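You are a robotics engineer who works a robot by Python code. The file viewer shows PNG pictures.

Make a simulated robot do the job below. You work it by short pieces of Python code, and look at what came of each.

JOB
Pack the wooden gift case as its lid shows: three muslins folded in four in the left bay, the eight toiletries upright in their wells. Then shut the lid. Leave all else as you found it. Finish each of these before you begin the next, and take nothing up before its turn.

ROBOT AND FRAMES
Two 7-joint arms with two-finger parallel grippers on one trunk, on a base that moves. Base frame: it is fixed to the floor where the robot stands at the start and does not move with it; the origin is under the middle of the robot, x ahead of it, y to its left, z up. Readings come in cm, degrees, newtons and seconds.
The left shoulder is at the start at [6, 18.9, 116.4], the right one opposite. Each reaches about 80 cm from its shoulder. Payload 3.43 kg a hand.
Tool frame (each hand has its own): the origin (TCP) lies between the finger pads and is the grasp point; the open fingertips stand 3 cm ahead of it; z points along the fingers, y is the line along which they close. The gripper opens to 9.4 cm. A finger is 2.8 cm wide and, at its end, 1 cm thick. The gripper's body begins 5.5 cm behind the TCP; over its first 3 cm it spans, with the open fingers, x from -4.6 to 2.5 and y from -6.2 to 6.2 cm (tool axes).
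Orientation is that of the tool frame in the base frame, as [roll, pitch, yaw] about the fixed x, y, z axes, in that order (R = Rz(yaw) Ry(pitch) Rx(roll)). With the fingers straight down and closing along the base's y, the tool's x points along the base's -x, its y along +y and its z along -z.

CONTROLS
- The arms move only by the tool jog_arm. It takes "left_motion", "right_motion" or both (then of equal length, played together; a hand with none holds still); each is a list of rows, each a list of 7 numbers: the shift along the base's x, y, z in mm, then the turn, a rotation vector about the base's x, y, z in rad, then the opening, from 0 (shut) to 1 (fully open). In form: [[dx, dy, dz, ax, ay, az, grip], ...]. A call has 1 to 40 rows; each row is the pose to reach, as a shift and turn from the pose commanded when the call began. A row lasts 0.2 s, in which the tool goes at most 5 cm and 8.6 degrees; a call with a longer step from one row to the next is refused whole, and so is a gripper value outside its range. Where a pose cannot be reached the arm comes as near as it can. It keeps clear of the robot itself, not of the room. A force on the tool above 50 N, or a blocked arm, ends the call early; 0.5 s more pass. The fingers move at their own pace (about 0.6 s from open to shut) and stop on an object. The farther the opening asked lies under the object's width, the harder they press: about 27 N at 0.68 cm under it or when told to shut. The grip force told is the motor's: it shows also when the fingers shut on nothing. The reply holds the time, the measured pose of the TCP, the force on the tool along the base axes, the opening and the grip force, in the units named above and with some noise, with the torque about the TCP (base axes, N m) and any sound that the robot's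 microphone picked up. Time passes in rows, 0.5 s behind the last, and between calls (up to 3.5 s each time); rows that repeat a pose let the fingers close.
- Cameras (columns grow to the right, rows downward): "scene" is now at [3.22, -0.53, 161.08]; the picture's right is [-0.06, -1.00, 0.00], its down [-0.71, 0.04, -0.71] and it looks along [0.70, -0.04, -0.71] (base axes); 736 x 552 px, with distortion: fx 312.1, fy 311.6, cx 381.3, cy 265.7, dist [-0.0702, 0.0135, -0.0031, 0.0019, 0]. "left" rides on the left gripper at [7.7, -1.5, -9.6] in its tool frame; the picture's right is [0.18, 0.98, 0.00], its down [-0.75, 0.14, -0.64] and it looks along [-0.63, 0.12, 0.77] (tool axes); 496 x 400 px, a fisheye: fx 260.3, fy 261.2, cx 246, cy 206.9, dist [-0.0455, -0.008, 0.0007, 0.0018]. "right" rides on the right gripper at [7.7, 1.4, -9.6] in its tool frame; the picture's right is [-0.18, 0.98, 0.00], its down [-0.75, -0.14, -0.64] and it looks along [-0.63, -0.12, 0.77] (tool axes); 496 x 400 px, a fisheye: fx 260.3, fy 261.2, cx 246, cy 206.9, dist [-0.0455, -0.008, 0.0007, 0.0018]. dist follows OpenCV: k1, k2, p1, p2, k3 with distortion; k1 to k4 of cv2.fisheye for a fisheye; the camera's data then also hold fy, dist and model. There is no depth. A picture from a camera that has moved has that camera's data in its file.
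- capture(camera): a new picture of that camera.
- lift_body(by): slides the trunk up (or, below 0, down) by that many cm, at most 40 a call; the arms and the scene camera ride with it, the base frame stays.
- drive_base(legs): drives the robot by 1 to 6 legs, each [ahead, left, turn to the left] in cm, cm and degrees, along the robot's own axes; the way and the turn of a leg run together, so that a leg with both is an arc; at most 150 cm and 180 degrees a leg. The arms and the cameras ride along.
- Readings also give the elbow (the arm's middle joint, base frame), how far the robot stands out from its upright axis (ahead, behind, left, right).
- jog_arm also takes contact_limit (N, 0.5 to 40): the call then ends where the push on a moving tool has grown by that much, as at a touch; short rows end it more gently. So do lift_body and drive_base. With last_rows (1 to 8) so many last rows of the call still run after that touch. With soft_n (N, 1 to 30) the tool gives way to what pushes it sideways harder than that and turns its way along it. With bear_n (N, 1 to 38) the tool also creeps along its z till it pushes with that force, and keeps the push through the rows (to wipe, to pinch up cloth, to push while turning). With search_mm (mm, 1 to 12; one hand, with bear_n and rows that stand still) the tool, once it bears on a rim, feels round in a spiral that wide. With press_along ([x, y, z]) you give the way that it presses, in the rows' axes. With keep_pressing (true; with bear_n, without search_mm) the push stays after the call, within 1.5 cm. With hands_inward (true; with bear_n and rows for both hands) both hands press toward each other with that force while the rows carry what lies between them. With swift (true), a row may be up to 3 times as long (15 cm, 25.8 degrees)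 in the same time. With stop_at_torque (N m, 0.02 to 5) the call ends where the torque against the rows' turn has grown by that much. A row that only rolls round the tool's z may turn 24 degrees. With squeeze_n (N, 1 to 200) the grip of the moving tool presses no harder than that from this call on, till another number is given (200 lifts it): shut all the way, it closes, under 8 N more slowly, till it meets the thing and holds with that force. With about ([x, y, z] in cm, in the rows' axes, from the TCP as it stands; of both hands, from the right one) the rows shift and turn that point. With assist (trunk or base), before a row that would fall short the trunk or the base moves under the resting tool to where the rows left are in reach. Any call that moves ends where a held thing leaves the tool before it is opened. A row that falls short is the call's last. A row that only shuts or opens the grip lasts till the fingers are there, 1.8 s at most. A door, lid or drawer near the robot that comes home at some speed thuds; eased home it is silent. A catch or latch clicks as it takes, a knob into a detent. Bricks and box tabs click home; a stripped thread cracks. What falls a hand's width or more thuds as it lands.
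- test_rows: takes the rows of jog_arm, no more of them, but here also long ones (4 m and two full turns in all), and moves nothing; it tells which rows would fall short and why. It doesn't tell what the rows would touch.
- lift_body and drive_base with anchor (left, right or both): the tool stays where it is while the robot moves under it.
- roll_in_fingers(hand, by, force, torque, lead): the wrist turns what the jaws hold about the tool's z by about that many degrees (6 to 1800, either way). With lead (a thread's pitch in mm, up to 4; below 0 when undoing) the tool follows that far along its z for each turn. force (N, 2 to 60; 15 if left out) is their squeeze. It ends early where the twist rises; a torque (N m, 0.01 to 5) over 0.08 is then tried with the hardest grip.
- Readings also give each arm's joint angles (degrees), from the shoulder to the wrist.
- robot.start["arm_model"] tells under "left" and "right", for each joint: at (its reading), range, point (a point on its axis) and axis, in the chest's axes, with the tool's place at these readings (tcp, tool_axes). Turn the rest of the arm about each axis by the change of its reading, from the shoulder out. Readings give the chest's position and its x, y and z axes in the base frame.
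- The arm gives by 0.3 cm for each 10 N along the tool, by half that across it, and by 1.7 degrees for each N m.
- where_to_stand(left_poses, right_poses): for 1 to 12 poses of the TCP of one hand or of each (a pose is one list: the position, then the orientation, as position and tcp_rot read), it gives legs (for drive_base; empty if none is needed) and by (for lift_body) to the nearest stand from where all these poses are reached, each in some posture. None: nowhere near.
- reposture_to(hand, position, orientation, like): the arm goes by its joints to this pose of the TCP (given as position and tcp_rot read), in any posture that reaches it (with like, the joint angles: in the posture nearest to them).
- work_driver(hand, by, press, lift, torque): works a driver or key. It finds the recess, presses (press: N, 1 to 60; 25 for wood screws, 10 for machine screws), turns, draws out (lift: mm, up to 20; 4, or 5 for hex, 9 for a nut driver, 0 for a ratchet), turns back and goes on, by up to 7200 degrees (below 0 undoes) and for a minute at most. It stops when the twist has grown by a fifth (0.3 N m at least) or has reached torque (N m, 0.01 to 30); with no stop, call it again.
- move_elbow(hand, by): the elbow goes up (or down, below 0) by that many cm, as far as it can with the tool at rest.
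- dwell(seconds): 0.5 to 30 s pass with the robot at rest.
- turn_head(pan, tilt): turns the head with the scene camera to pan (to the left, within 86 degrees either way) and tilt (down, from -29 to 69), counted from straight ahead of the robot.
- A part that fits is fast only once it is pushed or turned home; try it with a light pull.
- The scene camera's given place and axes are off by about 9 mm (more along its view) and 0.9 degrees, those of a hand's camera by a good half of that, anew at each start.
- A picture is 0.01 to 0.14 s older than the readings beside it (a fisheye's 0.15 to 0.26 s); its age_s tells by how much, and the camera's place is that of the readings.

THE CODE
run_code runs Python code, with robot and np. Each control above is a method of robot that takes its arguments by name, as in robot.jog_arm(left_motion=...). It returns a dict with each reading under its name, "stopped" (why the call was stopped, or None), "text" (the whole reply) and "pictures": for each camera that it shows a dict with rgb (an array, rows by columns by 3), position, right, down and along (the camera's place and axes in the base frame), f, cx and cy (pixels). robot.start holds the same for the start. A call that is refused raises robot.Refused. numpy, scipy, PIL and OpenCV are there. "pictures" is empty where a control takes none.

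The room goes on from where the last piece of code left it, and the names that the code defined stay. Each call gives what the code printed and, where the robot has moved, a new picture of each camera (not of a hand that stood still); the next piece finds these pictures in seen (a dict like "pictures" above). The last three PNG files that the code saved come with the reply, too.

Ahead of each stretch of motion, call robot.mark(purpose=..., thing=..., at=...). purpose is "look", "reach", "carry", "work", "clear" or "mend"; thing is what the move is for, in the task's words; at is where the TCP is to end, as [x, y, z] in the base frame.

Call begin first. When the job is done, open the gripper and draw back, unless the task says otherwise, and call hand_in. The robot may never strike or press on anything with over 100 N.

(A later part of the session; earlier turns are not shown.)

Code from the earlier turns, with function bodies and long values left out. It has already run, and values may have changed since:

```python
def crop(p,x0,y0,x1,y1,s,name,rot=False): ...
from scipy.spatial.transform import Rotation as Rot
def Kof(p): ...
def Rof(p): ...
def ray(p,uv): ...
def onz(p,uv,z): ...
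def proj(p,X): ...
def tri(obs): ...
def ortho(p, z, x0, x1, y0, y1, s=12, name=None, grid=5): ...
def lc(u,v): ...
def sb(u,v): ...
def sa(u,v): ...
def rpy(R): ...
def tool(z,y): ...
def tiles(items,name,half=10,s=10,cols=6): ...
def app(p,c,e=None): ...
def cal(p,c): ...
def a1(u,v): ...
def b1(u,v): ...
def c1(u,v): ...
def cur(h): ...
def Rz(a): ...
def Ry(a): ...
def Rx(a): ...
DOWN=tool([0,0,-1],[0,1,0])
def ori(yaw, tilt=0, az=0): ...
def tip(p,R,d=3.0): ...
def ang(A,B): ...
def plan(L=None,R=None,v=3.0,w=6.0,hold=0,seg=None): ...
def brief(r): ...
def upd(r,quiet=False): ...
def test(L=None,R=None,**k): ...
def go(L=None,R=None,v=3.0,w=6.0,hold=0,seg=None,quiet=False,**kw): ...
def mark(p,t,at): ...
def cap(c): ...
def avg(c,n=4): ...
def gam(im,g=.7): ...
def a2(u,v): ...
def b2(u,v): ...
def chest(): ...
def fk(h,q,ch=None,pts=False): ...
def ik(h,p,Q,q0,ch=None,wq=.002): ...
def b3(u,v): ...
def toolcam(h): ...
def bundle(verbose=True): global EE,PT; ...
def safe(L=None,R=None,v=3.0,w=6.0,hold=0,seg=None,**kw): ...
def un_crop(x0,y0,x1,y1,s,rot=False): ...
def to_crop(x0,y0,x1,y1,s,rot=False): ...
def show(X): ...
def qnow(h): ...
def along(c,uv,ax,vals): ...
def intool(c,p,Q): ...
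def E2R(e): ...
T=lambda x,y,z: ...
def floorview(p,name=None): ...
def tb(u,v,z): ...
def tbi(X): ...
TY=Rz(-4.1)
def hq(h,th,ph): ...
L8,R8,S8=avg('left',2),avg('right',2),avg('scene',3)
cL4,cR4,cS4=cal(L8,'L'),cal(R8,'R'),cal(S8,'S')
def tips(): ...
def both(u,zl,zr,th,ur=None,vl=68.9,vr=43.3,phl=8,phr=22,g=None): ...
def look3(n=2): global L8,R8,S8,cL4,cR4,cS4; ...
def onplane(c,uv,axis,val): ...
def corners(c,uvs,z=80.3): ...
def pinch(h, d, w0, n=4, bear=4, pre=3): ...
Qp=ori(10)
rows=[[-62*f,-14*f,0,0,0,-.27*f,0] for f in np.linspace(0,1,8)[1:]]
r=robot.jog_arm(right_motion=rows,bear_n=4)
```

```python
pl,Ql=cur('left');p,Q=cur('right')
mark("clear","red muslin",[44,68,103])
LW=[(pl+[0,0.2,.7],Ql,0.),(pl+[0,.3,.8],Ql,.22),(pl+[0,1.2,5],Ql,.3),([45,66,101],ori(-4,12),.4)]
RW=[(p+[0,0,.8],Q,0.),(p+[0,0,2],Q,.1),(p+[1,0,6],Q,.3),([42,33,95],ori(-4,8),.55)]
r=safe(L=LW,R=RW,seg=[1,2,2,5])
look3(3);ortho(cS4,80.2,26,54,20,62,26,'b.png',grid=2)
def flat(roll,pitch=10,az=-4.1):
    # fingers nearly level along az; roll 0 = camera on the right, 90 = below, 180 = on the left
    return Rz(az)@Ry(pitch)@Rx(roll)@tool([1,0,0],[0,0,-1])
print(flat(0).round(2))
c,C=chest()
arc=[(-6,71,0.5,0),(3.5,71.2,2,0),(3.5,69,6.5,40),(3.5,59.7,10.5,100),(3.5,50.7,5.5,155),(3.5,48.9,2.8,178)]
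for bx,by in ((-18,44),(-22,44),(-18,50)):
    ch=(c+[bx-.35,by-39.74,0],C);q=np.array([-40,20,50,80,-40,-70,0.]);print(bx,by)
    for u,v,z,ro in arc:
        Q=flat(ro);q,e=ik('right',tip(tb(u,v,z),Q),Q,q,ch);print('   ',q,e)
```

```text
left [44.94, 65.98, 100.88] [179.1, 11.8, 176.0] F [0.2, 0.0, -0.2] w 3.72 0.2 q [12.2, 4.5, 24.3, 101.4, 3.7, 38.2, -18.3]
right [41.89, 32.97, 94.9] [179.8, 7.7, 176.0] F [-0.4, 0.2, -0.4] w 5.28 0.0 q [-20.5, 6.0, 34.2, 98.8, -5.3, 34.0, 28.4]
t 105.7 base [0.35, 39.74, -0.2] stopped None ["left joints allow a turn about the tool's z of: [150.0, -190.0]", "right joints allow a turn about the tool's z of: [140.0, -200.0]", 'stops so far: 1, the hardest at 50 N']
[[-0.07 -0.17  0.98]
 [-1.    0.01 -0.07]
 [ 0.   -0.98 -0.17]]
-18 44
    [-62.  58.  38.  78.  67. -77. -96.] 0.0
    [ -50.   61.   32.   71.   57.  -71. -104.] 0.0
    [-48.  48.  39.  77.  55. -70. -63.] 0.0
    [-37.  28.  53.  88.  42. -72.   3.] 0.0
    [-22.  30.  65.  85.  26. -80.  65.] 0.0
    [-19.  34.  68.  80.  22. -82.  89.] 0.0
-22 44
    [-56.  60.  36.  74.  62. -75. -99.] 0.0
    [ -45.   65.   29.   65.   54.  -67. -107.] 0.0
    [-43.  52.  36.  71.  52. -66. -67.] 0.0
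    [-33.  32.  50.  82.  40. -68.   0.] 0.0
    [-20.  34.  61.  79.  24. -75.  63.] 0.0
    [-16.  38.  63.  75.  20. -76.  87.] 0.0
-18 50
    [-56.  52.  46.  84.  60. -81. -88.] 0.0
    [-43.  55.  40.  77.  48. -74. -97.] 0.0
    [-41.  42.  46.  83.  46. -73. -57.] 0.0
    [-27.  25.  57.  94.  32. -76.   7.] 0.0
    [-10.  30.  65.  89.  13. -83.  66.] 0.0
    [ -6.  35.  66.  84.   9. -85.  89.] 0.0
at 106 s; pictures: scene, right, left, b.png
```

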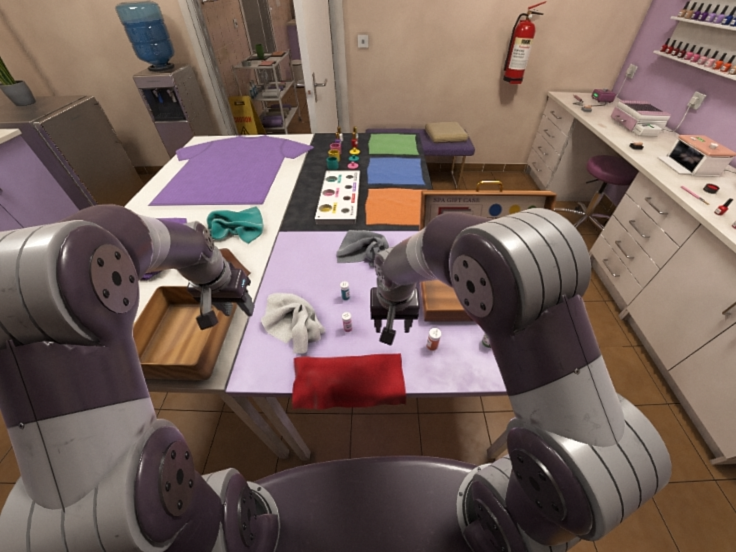

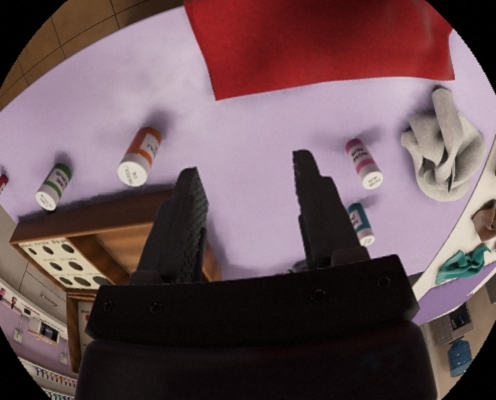

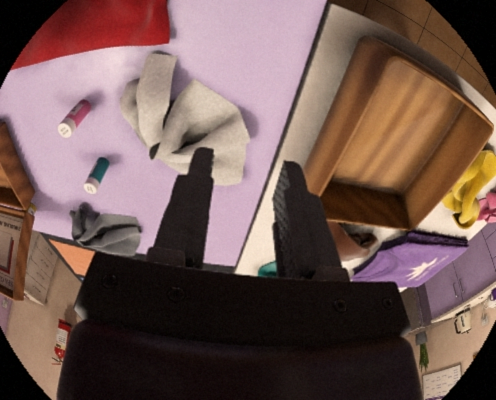

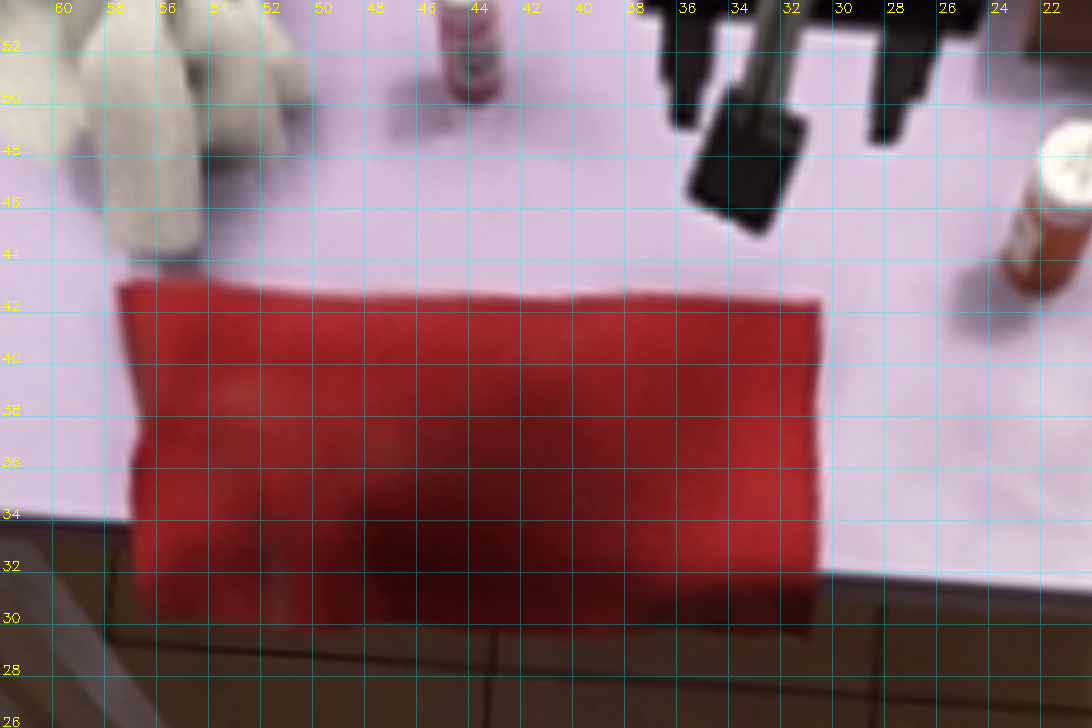

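```python
Qf=flat(0);pf=tip(tb(-8.5,72,-.5),Qf)
mark("reach","red muslin",pf)
upd(robot.drive_base(legs=[[-21,4,0]]))
def shoulder(h): return fk(h,qnow(h),pts=True)[0]
def inplane(h,p,tilt,yawoff=0):
    S=shoulder(h);az=np.degrees(np.arctan2(p[1]-S[1],p[0]-S[0]));return (np.array(p,float),ori(az+yawoff,tilt,az))
def simq(h,m):
    p0,Q0=cur(h);q=qnow(h);out=[]
    for row in m[h+'_motion']:
        q,e=ik(h,p0+np.array(row[:3])/10,Rot.from_rotvec(row[3:6]).as_matrix()@Q0,q);out.append((q.tolist(),e))
    return out
RW=[inplane('right',[21,40,92],22,-10),inplane('right',[21,45,88],45,-35),(tip(tb(-9,68,2.5),flat(25,20,8)),flat(25,20,8)),(pf,Qf,.6)]
test(R=RW,w=7)
for o in simq('right',plan(R=RW,w=7)): print(o)
```

```text
left [23.56, 70.22, 100.89] [179.1, 11.9, 176.2] F [-0.1, 0.1, -0.3] w 3.72 0.0 q [12.2, 4.5, 24.3, 101.4, 3.7, 38.2, -18.4]
right [20.59, 37.21, 94.96] [179.8, 7.8, 176.1] F [0.2, -0.1, 0.0] w 5.28 0.0 q [-20.6, 5.9, 34.2, 98.8, -5.3, 34.0, 28.4]
t 107.8 base [-21.13, 44.05, -0.3] stopped None ['stops so far: 1, the hardest at 50 N']
26 rows: every row is in reach
([-21.0, 6.0, 35.0, 99.0, -5.0, 31.0, 27.0], 0.0)
([-21.0, 4.0, 37.0, 101.0, -5.0, 24.0, 23.0], 0.0)
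([-22.0, 3.0, 40.0, 103.0, -4.0, 16.0, 18.0], 0.0)
([-23.0, 2.0, 44.0, 104.0, 2.0, 8.0, 9.0], 0.0)
([-24.0, -9.0, 64.0, 93.0, 18.0, 5.0, -2.0], 0.0)
([-25.0, -0.0, 54.0, 103.0, -12.0, -10.0, 34.0], 0.0)
([-27.0, 0.0, 58.0, 102.0, -5.0, -19.0, 32.0], 0.0)
([-29.0, 1.0, 62.0, 101.0, -1.0, -28.0, 35.0], 0.0)
([-32.0, 3.0, 62.0, 100.0, 8.0, -30.0, 25.0], 0.0)
([-35.0, 5.0, 61.0, 100.0, 16.0, -32.0, 14.0], 0.0)
([-37.0, 8.0, 60.0, 100.0, 23.0, -35.0, 4.0], 0.0)
([-40.0, 10.0, 58.0, 100.0, 28.0, -38.0, -5.0], 0.0)
([-42.0, 13.0, 57.0, 99.0, 32.0, -41.0, -14.0], 0.0)
([-44.0, 15.0, 56.0, 99.0, 36.0, -44.0, -21.0], 0.0)
([-45.0, 18.0, 56.0, 98.0, 39.0, -48.0, -28.0], 0.0)
([-47.0, 20.0, 55.0, 97.0, 41.0, -51.0, -35.0], 0.0)
([-48.0, 23.0, 55.0, 96.0, 43.0, -54.0, -41.0], 0.0)
([-50.0, 25.0, 55.0, 95.0, 44.0, -58.0, -47.0], 0.0)
([-51.0, 28.0, 55.0, 93.0, 45.0, -61.0, -53.0], 0.0)
([-52.0, 31.0, 55.0, 91.0, 45.0, -64.0, -58.0], 0.0)
([-53.0, 34.0, 54.0, 89.0, 46.0, -67.0, -64.0], 0.0)
([-55.0, 38.0, 53.0, 87.0, 49.0, -69.0, -71.0], 0.0)
([-57.0, 44.0, 50.0, 82.0, 56.0, -71.0, -79.0], 0.0)
([-60.0, 50.0, 46.0, 77.0, 62.0, -73.0, -88.0], 0.0)
([-61.0, 57.0, 43.0, 72.0, 66.0, -75.0, -96.0], 0.0)
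([-62.0, 59.0, 41.0, 70.0, 68.0, -76.0, -99.0], 0.0)
at 108 s; pictures: scene, right, left
```

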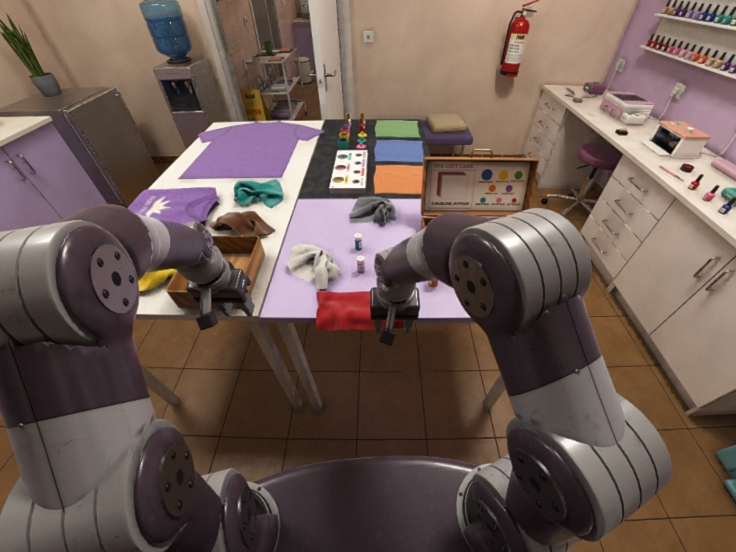

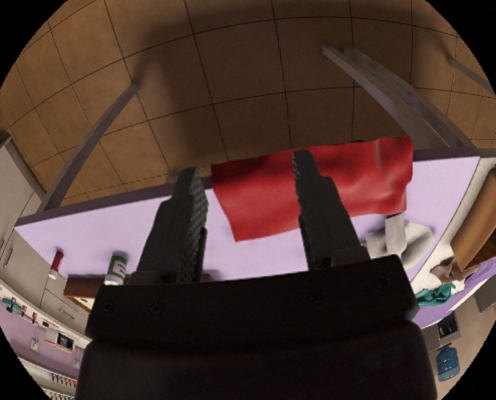

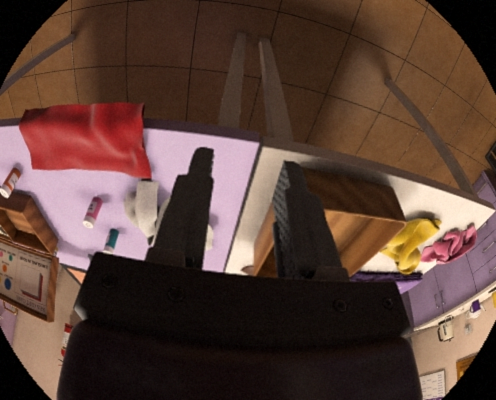

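```python
r=safe(R=RW,w=7)
look3(3);tips()
cr,cl=(120,60,380,290,4),(0,80,200,210,6)
crop(gam(R8['rgb'],.55),*cr,'a.png');crop(gam(L8['rgb'],.6),*cl,'b.png')
```

```text
left [23.63, 70.26, 100.83] [179.1, 11.8, 176.2] F [0.1, 0.0, -0.2] w 3.72 0.2 q [12.1, 2.6, 28.4, 99.0, 3.6, 38.4, -18.2]
right [22.5, 56.07, 79.97] [-100.3, 0.0, -94.2] F [-0.2, 0.0, -0.2] w 5.58 0.0 q [-62.1, 62.8, 33.7, 75.7, 67.5, -76.7, -97.1]
t 114.1 base [-21.13, 44.05, -0.3] stopped None ["right joints allow a turn about the tool's z of: [270.0, -80.0]", 'stops so far: 1, the hardest at 50 N']
left tip [-10.7  86.3  17.9]
right tip [-8.5 72.  -0.6]
at 114 s; pictures: scene, right, a.png, b.png
```

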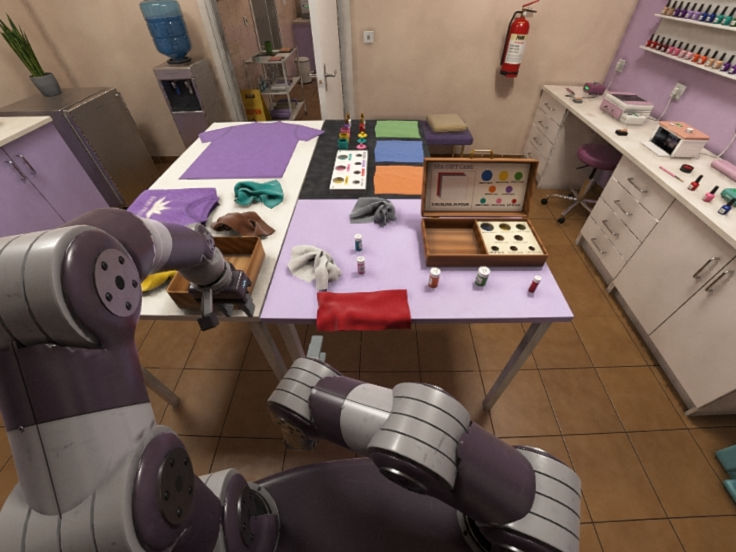

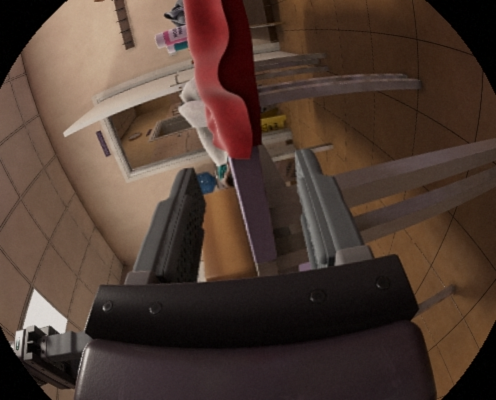

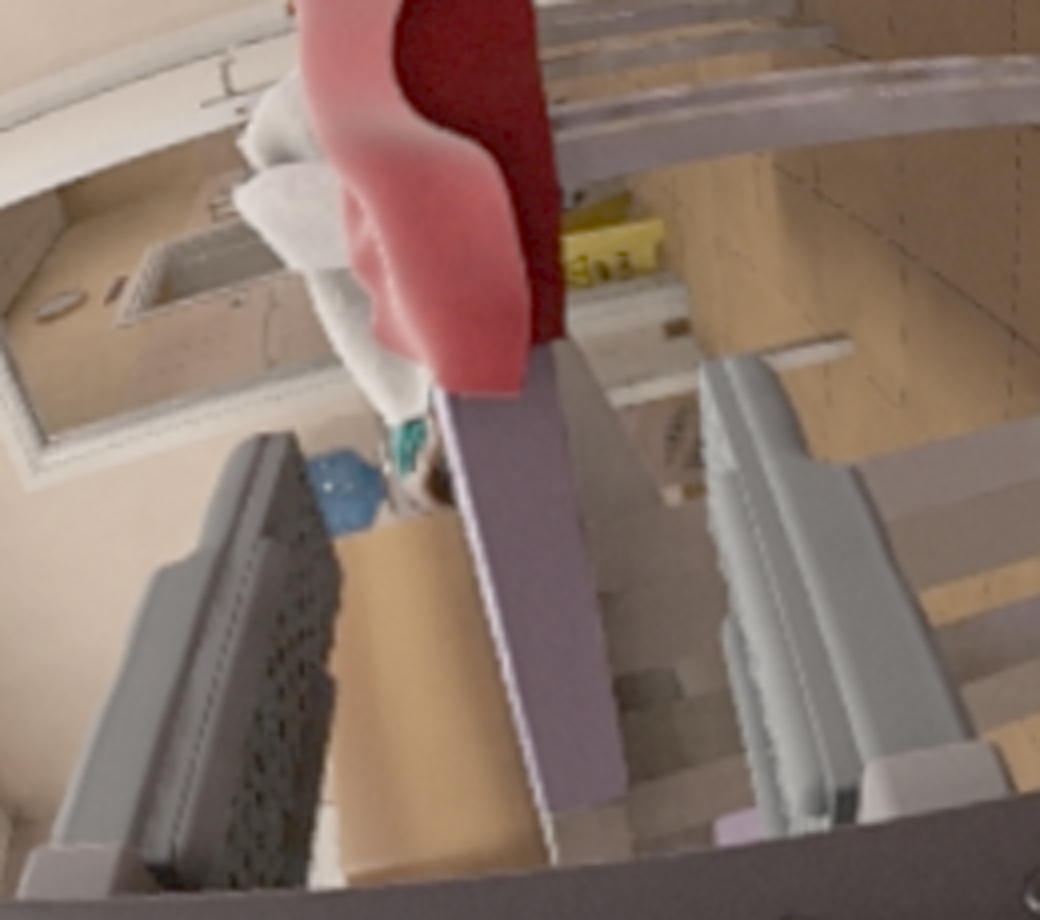

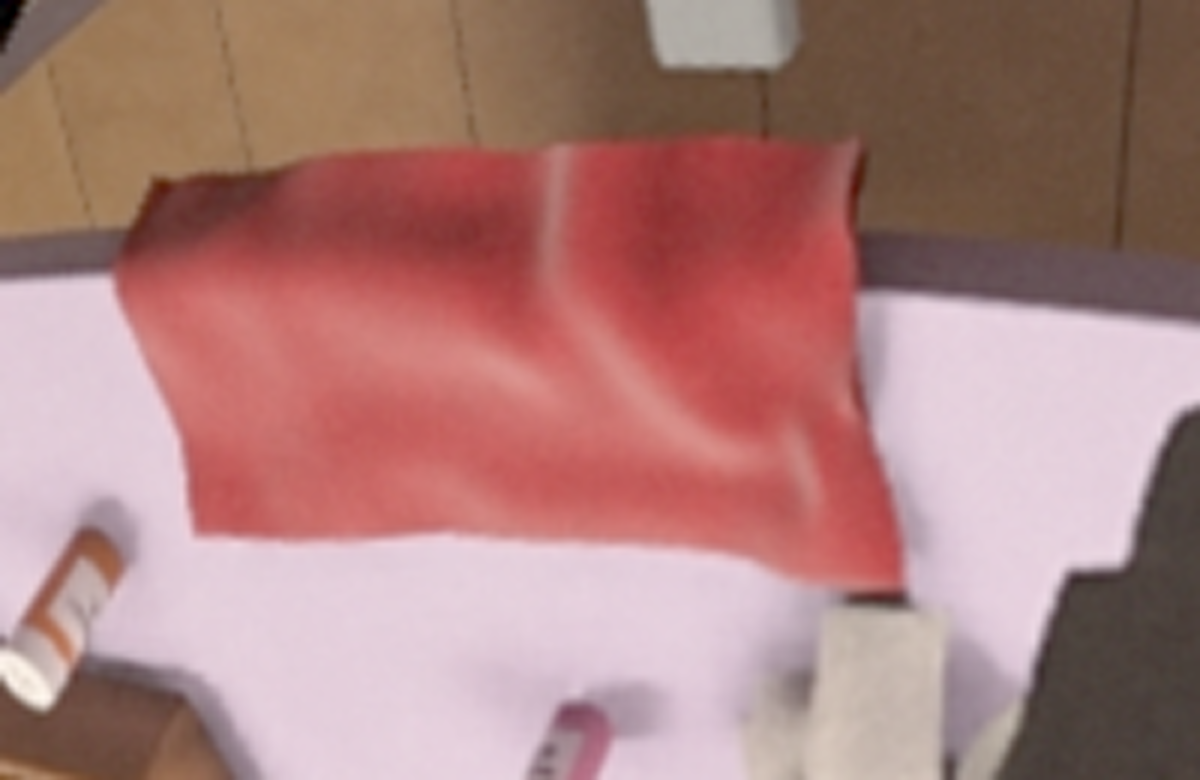

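```python
fr,fl=un_crop(*cr),un_crop(*cl)
print('cam',tbi(cR4['position']))
print('top edge',[onplane(cR4,fr(*a),'u',0) for a in ((443,395),(490,600),(548,810))])
print('low edge',[onplane(cR4,fr(*a),'u',0) for a in ((556,350),(590,580),(626,800))])
for a,b in (((522,395),(858,138)),((565,338),(868,152))):
    X,e=tri([(cR4,fr(*a)),(cL4,fl(*b))]);print(tbi(X),e)
print('bottom hem',[[onplane(cR4,fr(*a),'u',u) for u in (-1,-2,-3)] for a in ((565,338),(560,200),(535,20))])
print('L edge',[tbi(onz(cL4,fl(*a),80)) for a in ((1000,300),(880,287),(100,272))],[tbi(onz(cL4,fl(*a),80.5)) for a in ((858,285),(860,410),(903,590),(195,533),(115,272))])
```

```text
cam [-21.1  64.    0.1]
top edge [array([-0. , 75.1, -0.1]), array([ 0. , 81.2, -0. ]), array([ 0. , 90.2, -0.1])]
low edge [array([-0. , 74.6, -2.9]), array([-0. , 81.4, -2.7]), array([-0. , 90.8, -2.7])]
[-3.3 73.4 -1.4] [array([-3. , -2.8]), array([ 1.9, -1.4])]
[-2.1 73.1 -2.7] [array([-2.1, -2. ]), array([ 1.3, -1. ])]
bottom hem [[array([-1. , 73.9, -3. ]), array([-2. , 73.4, -2.8]), array([-3. , 72.9, -2.7])], [array([-1. , 70.8, -3.4]), array([-2. , 70.4, -3.2]), array([-3. , 70.1, -3.1])], [array([-1. , 66.9, -3.6]), array([-2. , 66.8, -3.4]), array([-3. , 66.6, -3.2])]]
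L edge [array([ 0.2, 77. ,  0. ]), array([ 0.1, 74. ,  0. ]), array([ 0.2, 46.3,  0. ])] [array([-0.3, 73.7,  0.5]), array([ 3.5, 73.5,  0.5]), array([ 9.7, 74.1,  0.5]), array([10.8, 46.6,  0.5]), array([-0.2, 47.8,  0.5])]
at 114 s; pictures: none, as the robot has not moved
```

```python
def low(u,v,z,pitch,w,roll=0):
    # pose that puts the lower finger's inner tip edge at (u,v,z)
    Q=flat(roll,pitch);dn=Q[:,1]*(-np.sign(Q[2,1]))
    return (tip(tb(u,v,z)-dn*w/2,Q),Q,w/9.4)
RW=[low(-5,71.9,-4.4,-12,6),low(-1.0,71.9,-4.0,-12,6),low(-1.0,71.9,-3,-12,6),low(-1.5,71.8,-1.6,-8,5.6),low(-1.7,71.8,0,-2,5),low(-1.0,71.7,1.7,6,4)]
mark("reach","red muslin",RW[-1][0])
r=safe(R=RW,v=1.3,w=4,contact_limit=6)
look3(3);crop(gam(R8['rgb'],.55),*cr,'a.png');crop(gam(L8['rgb'],.6),*cl,'b.png')
```

```text
left [23.64, 70.27, 100.83] [179.1, 11.8, 176.2] F [0.2, -0.2, -0.4] w 3.72 0.1 q [12.1, 3.2, 27.3, 99.7, 3.7, 38.2, -18.3]
right [30.16, 55.16, 83.95] [-95.7, -0.1, -93.8] F [-0.2, 0.2, -0.6] w 4.17 0.0 q [-51.9, 64.7, 24.1, 78.0, 57.2, -77.0, -101.1]
t 120.8 base [-21.13, 44.05, -0.3] stopped None ["right joints allow a turn about the tool's z of: [280.0, -70.0]", 'stops so far: 1, the hardest at 50 N']
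at 121 s; pictures: scene, right, a.png, b.png
```

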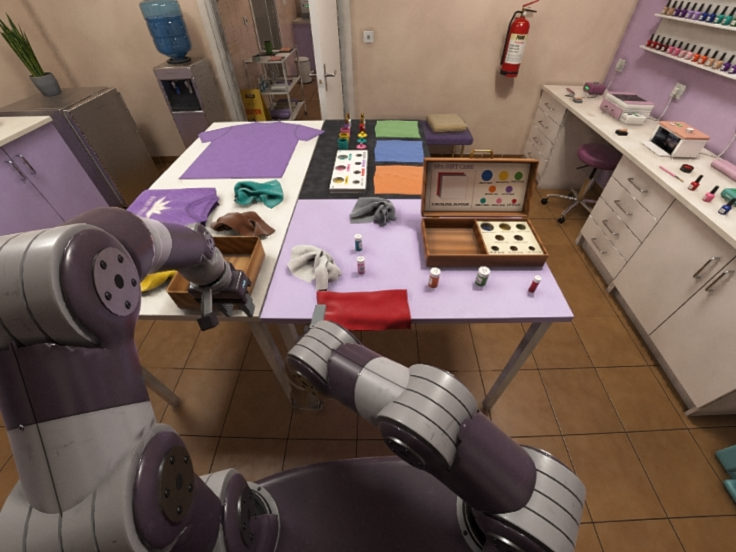

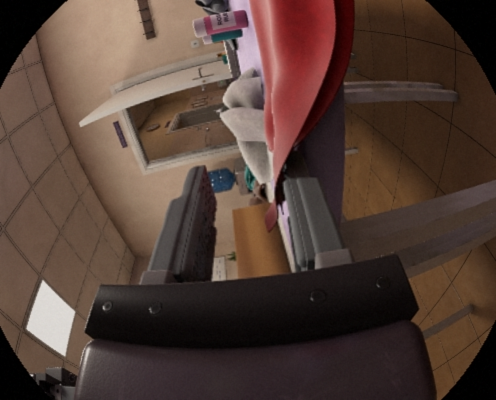

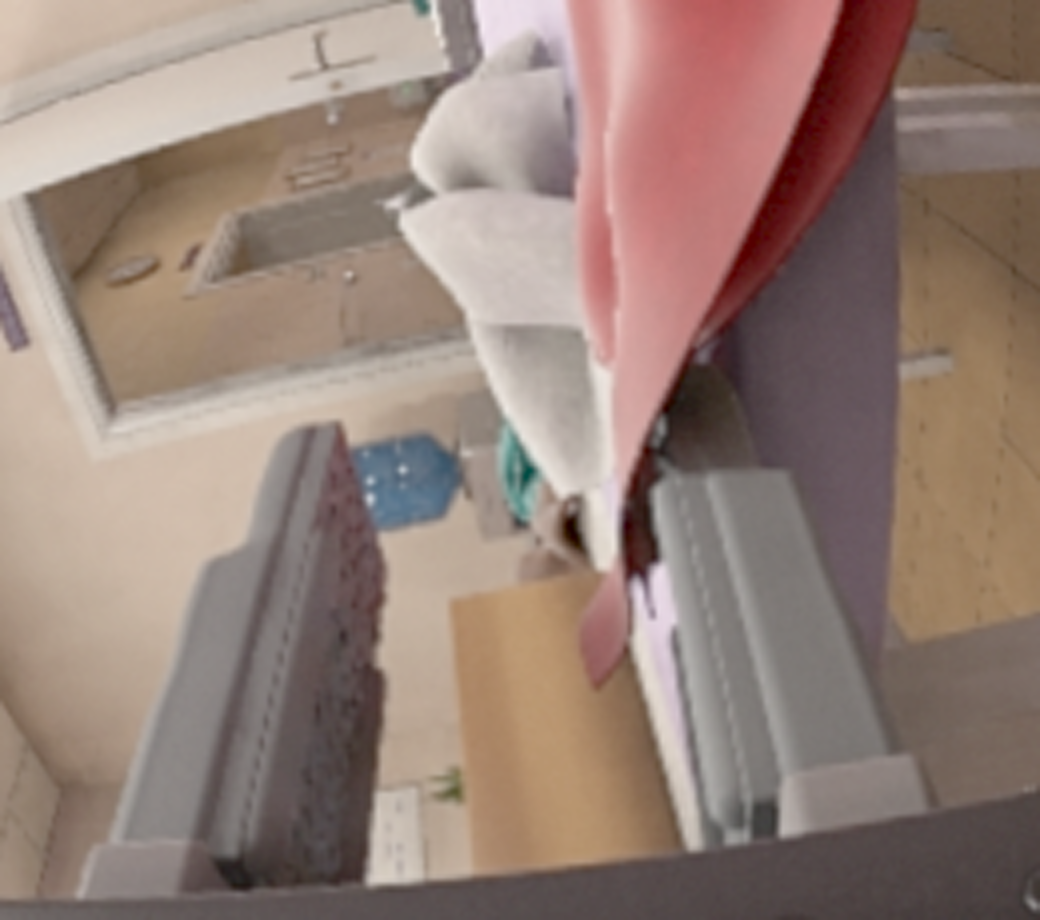

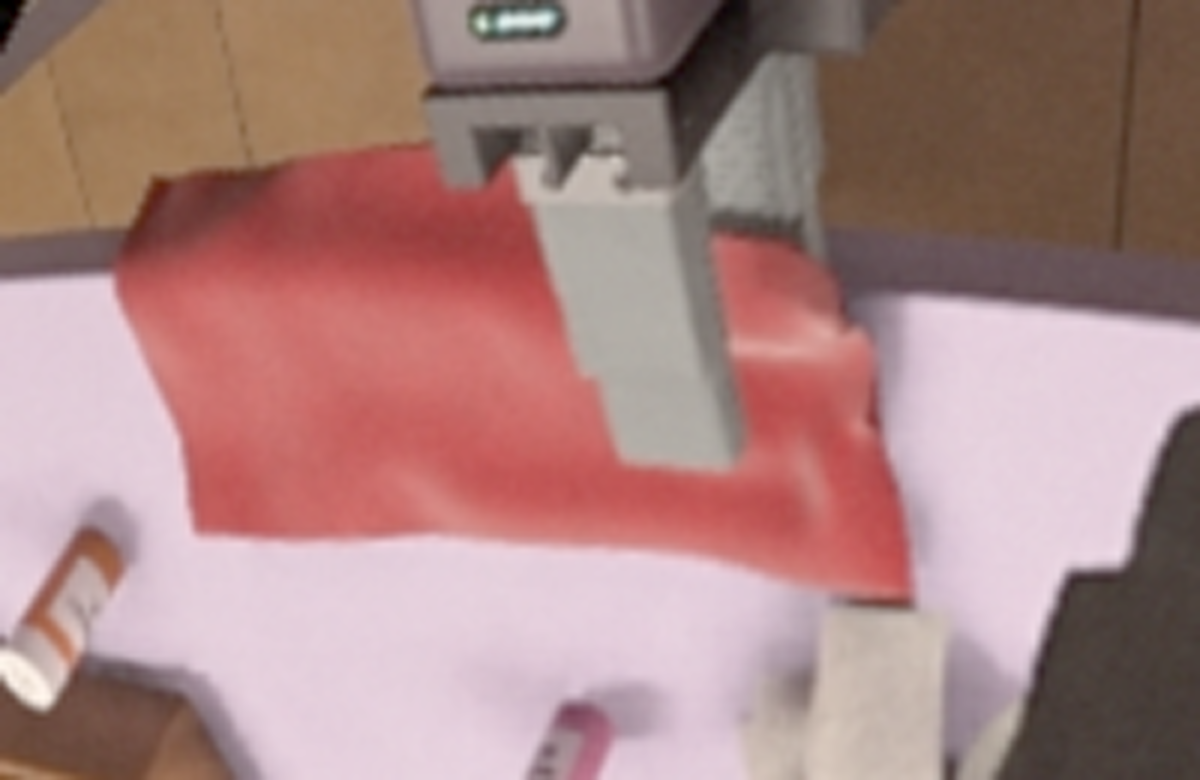

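```python
RW=[low(-.2,71.7,1.9,9,3.6),low(3.2,71.7,1.9,10,3.2)]
mark("reach","red muslin",RW[-1][0])
r=safe(R=RW,v=1.3,w=4,contact_limit=5)
look3(3);crop(gam(R8['rgb'],.55),*cr,'a.png');crop(gam(L8['rgb'],.6),*cl,'b.png')
```

```text
left [23.65, 70.27, 100.83] [179.1, 11.8, 176.2] F [0.2, -0.1, -0.2] w 3.72 0.0 q [12.1, 3.1, 27.3, 99.7, 3.7, 38.2, -18.3]
right [34.5, 54.88, 83.98] [-99.8, 0.1, -94.4] F [-0.5, -0.1, -0.2] w 3.27 0.0 q [-47.1, 65.9, 20.7, 74.3, 55.5, -68.7, -105.8]
t 123.1 base [-21.13, 44.05, -0.3] stopped None ["right joints allow a turn about the tool's z of: [290.0, -60.0]", 'stops so far: 1, the hardest at 50 N']
at 123 s; pictures: scene, right, a.png, b.png
```

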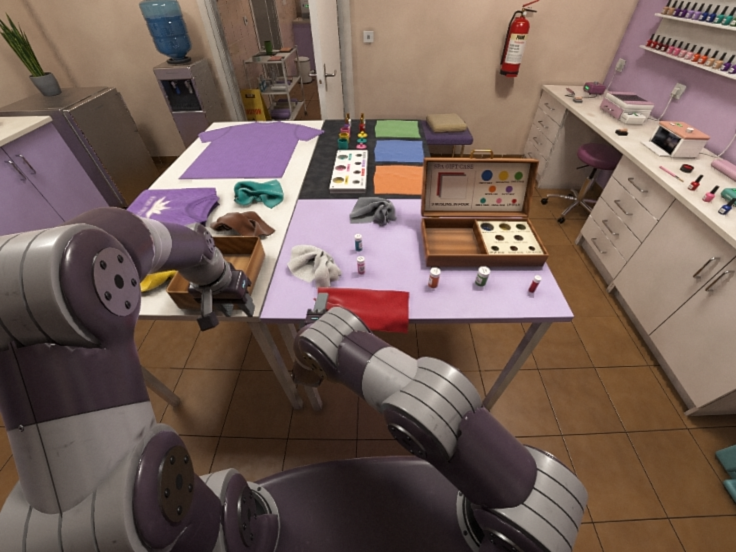

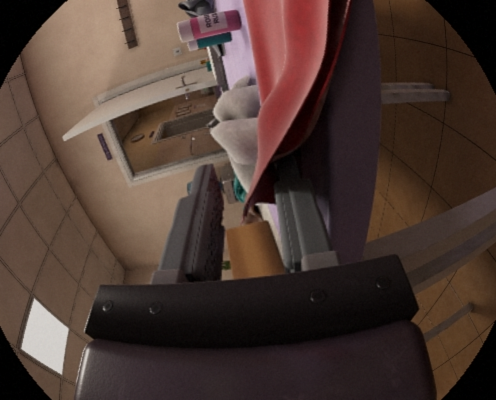

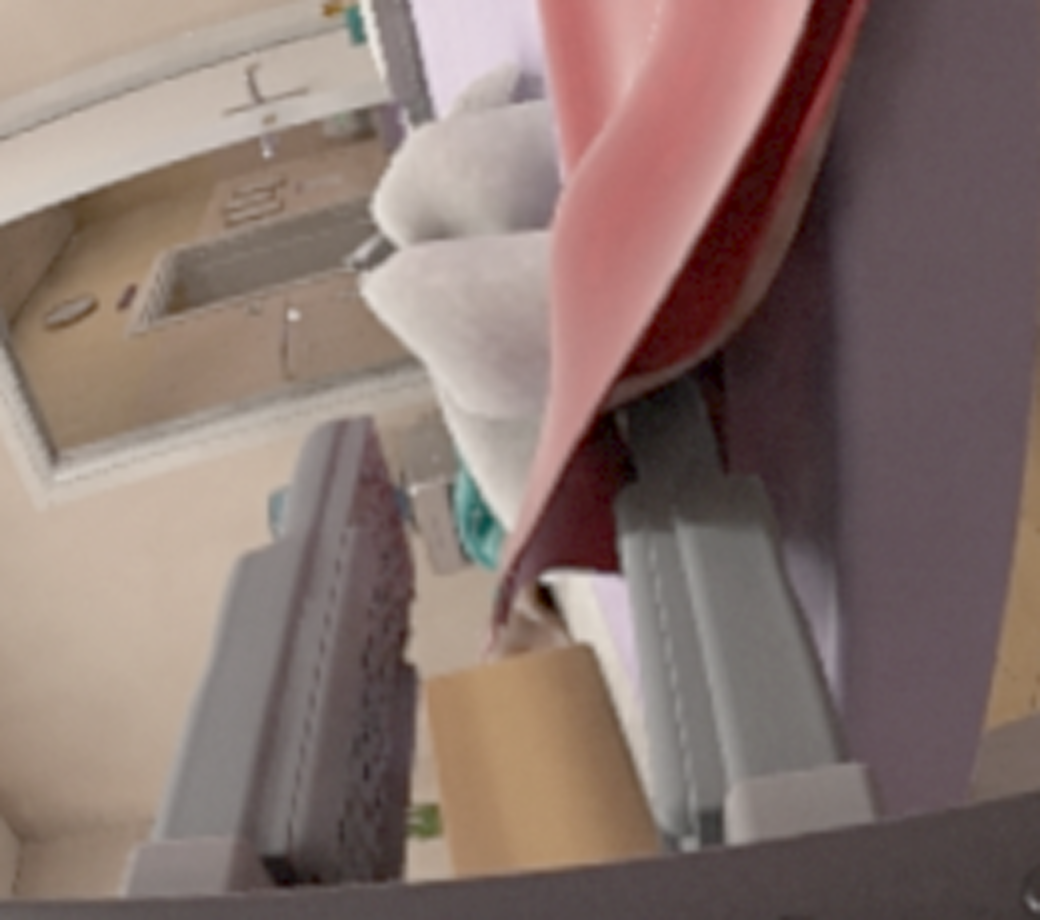

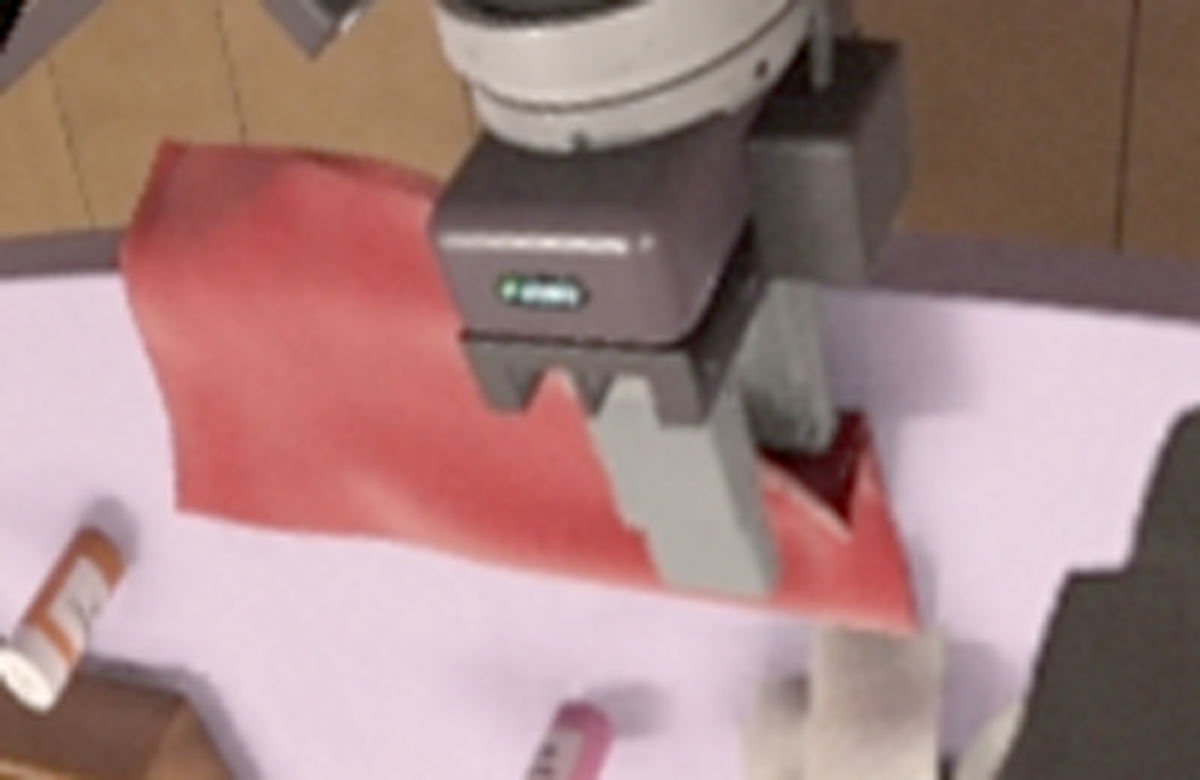

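```python
p,Q=cur('right')
for a,b in (((492,652),(850,527)),((545,572),(864,412))):
    X,e=tri([(cR4,fr(*a)),(cL4,fl(*b))]);print(tbi(X),e,'tool',(Q.T@(X-p)).round(1))
print([tbi(onz(cL4,fl(*a),80.5)) for a in ((864,412),(918,630),(180,510),(122,265))])
ortho(cS4,80.3,26,54,20,62,26,'b.png',grid=2);
```

```text
[ 3.4 74.6  4.4] [array([-2.7, -1.6]), array([ 0.9, -1.1])] tool [-3.  -0.9  2.6]
[ 2.6 73.7  2.6] [array([11.7,  8.1]), array([-4.2,  4.6])] tool [-2.   1.   2.2]
[array([ 3.6, 73.6,  0.5]), array([11.3, 74.5,  0.5]), array([ 9.8, 46.3,  0.5]), array([-0.4, 48.3,  0.5])]
at 123 s; pictures: b.png
```

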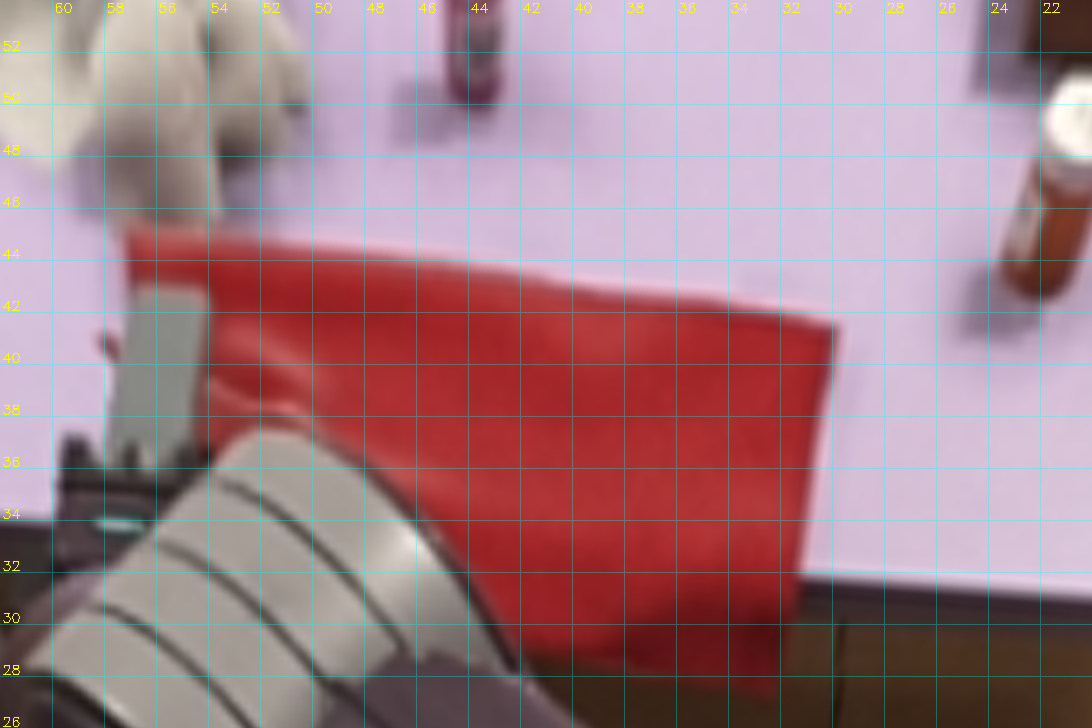

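```python
RW=[low(0.1,72.3,1.8,10,3.6)]
mark("mend","red muslin",RW[-1][0])
r=safe(R=RW,v=1.0,w=4)
look3(3);crop(gam(R8['rgb'],.55),*cr,'a.png');crop(gam(L8['rgb'],.6),*cl,'b.png')
```

```text
left [23.64, 70.27, 100.83] [179.1, 11.8, 176.2] F [0.1, 0.0, -0.3] w 3.72 0.1 q [12.1, 3.1, 27.3, 99.7, 3.7, 38.2, -18.3]
right [31.39, 55.69, 84.16] [-100.5, -0.1, -94.2] F [-0.2, -0.4, 0.1] w 3.57 0.1 q [-50.9, 63.2, 22.4, 77.9, 58.6, -70.5, -104.2]
t 124.8 base [-21.13, 44.05, -0.3] stopped None ["right joints allow a turn about the tool's z of: [290.0, -70.0]", 'stops so far: 1, the hardest at 50 N']
at 125 s; pictures: scene, right, a.png, b.png
```

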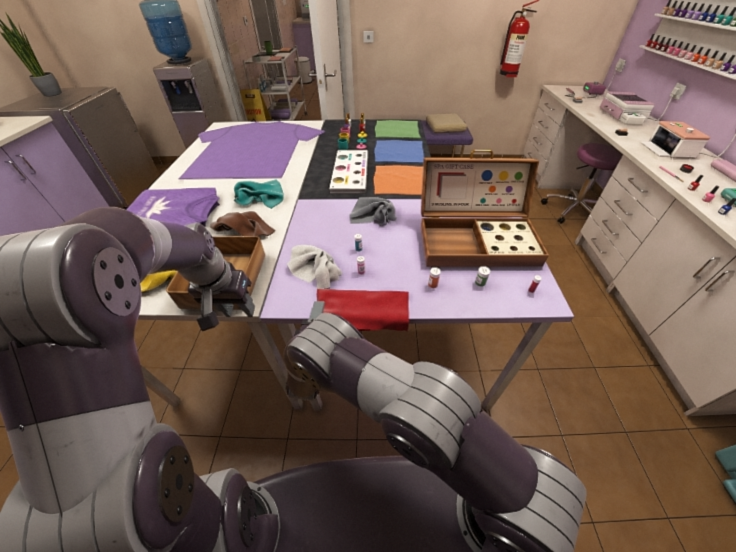

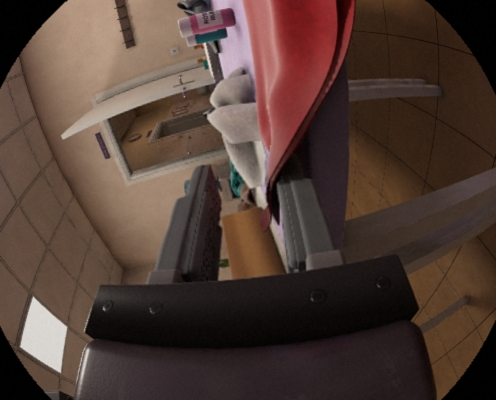

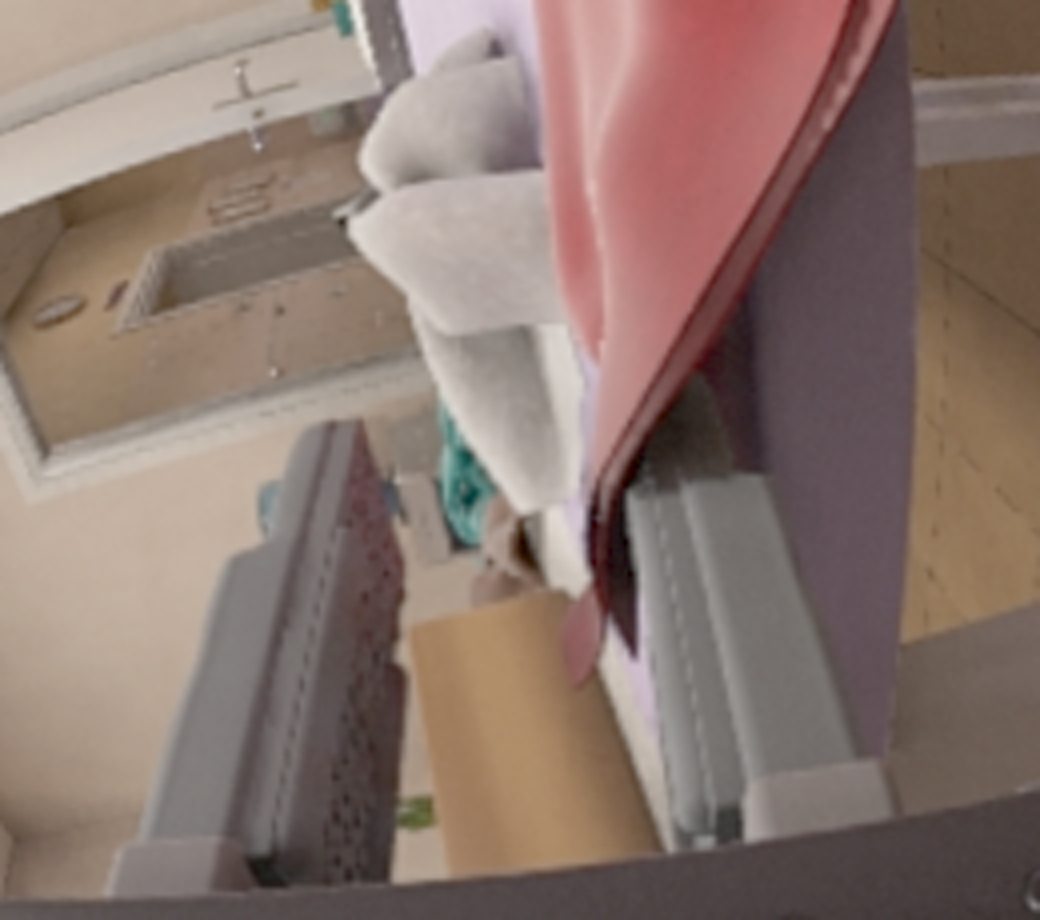

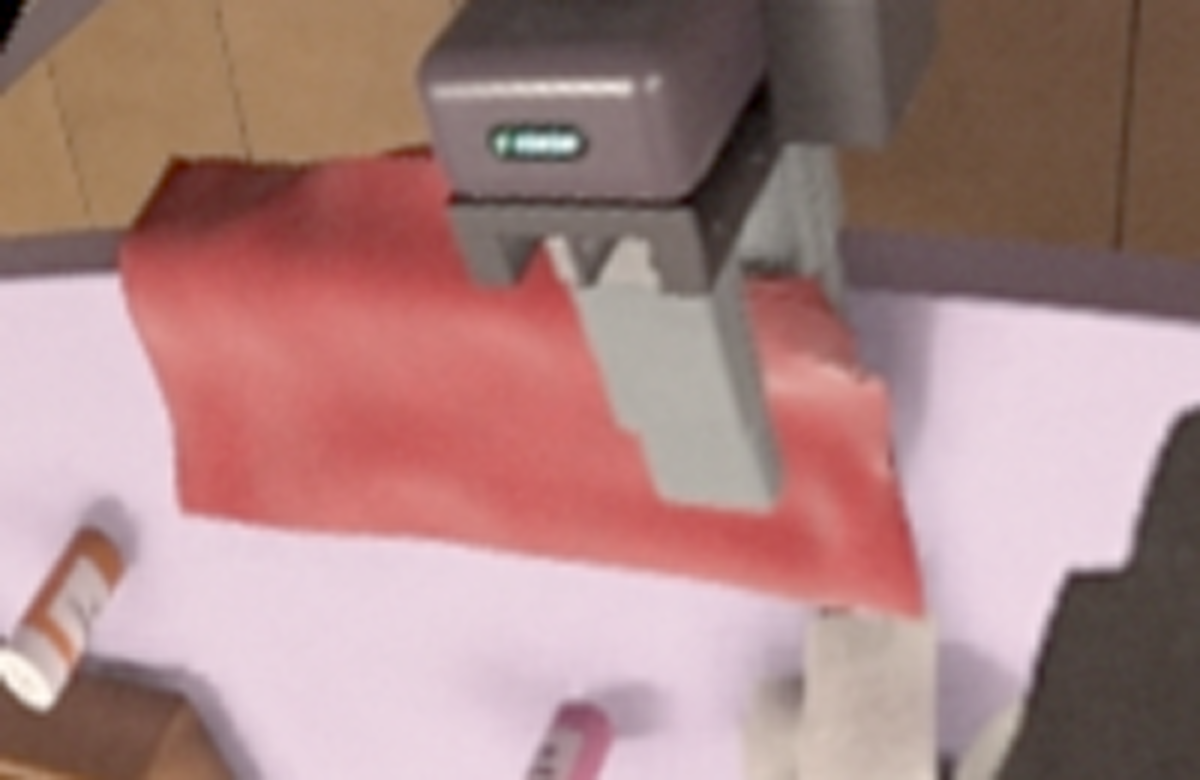

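```python
a=low(0.1,72.3,1.9,10,0.3)
mark("reach","red muslin",a[0])
r=safe(R=[(a[0],a[1],0.)],seg=[3],hold=2)
c,C=chest()
def lq(t,lat=0): return TY@Rx(lat)@Ry(-t)@DOWN
arcR=[(0,72.3,2,0),(-.5,61,11,95),(-1.3,50.3,3,170)]
arcL=[(8,73.5,0,8),(7.6,60,11.5,20),(7.2,48.5,1.5,20)]
for bx in (-15,-11):
  for dz in (0,8):
    ch=(c+[bx+21.13,0,dz],C);print(bx,dz)
    q=qnow('right');o=[]
    for u,v,z,ro in arcR:
        Q=flat(ro);q,e=ik('right',tip(tb(u,v,z),Q),Q,q,ch);o.append((q.tolist(),e))
    print('  R',o);q=qnow('left');o=[]
    for u,v,z,t in arcL:
        Q=lq(t);q,e=ik('left',tip(tb(u,v,z),Q),Q,q,ch);o.append((q.tolist(),e))
    print('  L',o)
```

```text
left [23.64, 70.27, 100.83] [179.1, 11.8, 176.2] F [0.0, -0.2, -0.2] w 3.72 0.0 q [12.1, 3.1, 27.3, 99.7, 3.7, 38.2, -18.3]
right [31.14, 55.59, 82.55] [-99.8, 0.0, -93.8] F [-0.3, -0.2, -0.4] w 0.6 26.7 q [-51.0, 66.0, 22.8, 76.0, 57.7, -71.8, -102.9]
t 126.1 base [-21.13, 44.05, -0.3] stopped None ["right joints allow a turn about the tool's z of: [280.0, -70.0]", 'stops so far: 1, the hardest at 50 N']
-15 0
  R [([-59.0, 62.0, 27.0, 83.0, 64.0, -76.0, -98.0], 0.0), ([-49.0, 29.0, 48.0, 103.0, 52.0, -80.0, 5.0], 0.0), ([-31.0, 35.0, 68.0, 93.0, 34.0, -93.0, 89.0], 0.0)]
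  L [([-8.0, 46.0, 24.0, 69.0, -1.0, 33.0, 5.0], 0.0), ([-25.0, 30.0, 25.0, 75.0, -14.0, 32.0, 32.0], 0.0), ([-38.0, 51.0, 23.0, 59.0, -21.0, 33.0, 50.0], 0.0)]
-15 8
  R [([-59.0, 78.0, 24.0, 69.0, 64.0, -76.0, -97.0], 0.0), ([-49.0, 46.0, 49.0, 91.0, 52.0, -83.0, 10.0], 0.0), ([-31.0, 56.0, 65.0, 78.0, 35.0, -95.0, 91.0], 0.0)]
  L [([-8.0, 57.0, 24.0, 64.0, -1.0, 27.0, 5.0], 0.0), ([-25.0, 37.0, 31.0, 72.0, -19.0, 23.0, 37.0], 0.0), ([-38.0, 61.0, 25.0, 51.0, -24.0, 28.0, 54.0], 0.0)]
-11 0
  R [([-64.0, 60.0, 29.0, 86.0, 69.0, -78.0, -95.0], 0.0), ([-55.0, 26.0, 52.0, 105.0, 59.0, -82.0, 8.0], 0.0), ([-38.0, 30.0, 77.0, 93.0, 42.0, -95.0, 93.0], 0.0)]
  L [([-8.0, 37.0, 30.0, 78.0, -2.0, 27.0, 6.0], 0.0), ([-28.0, 21.0, 31.0, 82.0, -17.0, 29.0, 37.0], 0.0), ([-41.0, 42.0, 31.0, 64.0, -25.0, 29.0, 57.0], 0.0)]
-11 8
  R [([-64.0, 76.0, 27.0, 73.0, 69.0, -78.0, -94.0], 0.0), ([-55.0, 43.0, 54.0, 93.0, 58.0, -85.0, 13.0], 0.0), ([-38.0, 54.0, 72.0, 77.0, 42.0, -97.0, 95.0], 0.0)]
  L [([-8.0, 49.0, 31.0, 72.0, -2.0, 20.0, 6.0], 0.0), ([-28.0, 27.0, 41.0, 75.0, -24.0, 20.0, 45.0], 0.0), ([-41.0, 52.0, 37.0, 54.0, -30.0, 24.0, 63.0], 0.0)]
at 126 s; pictures: scene, right
```

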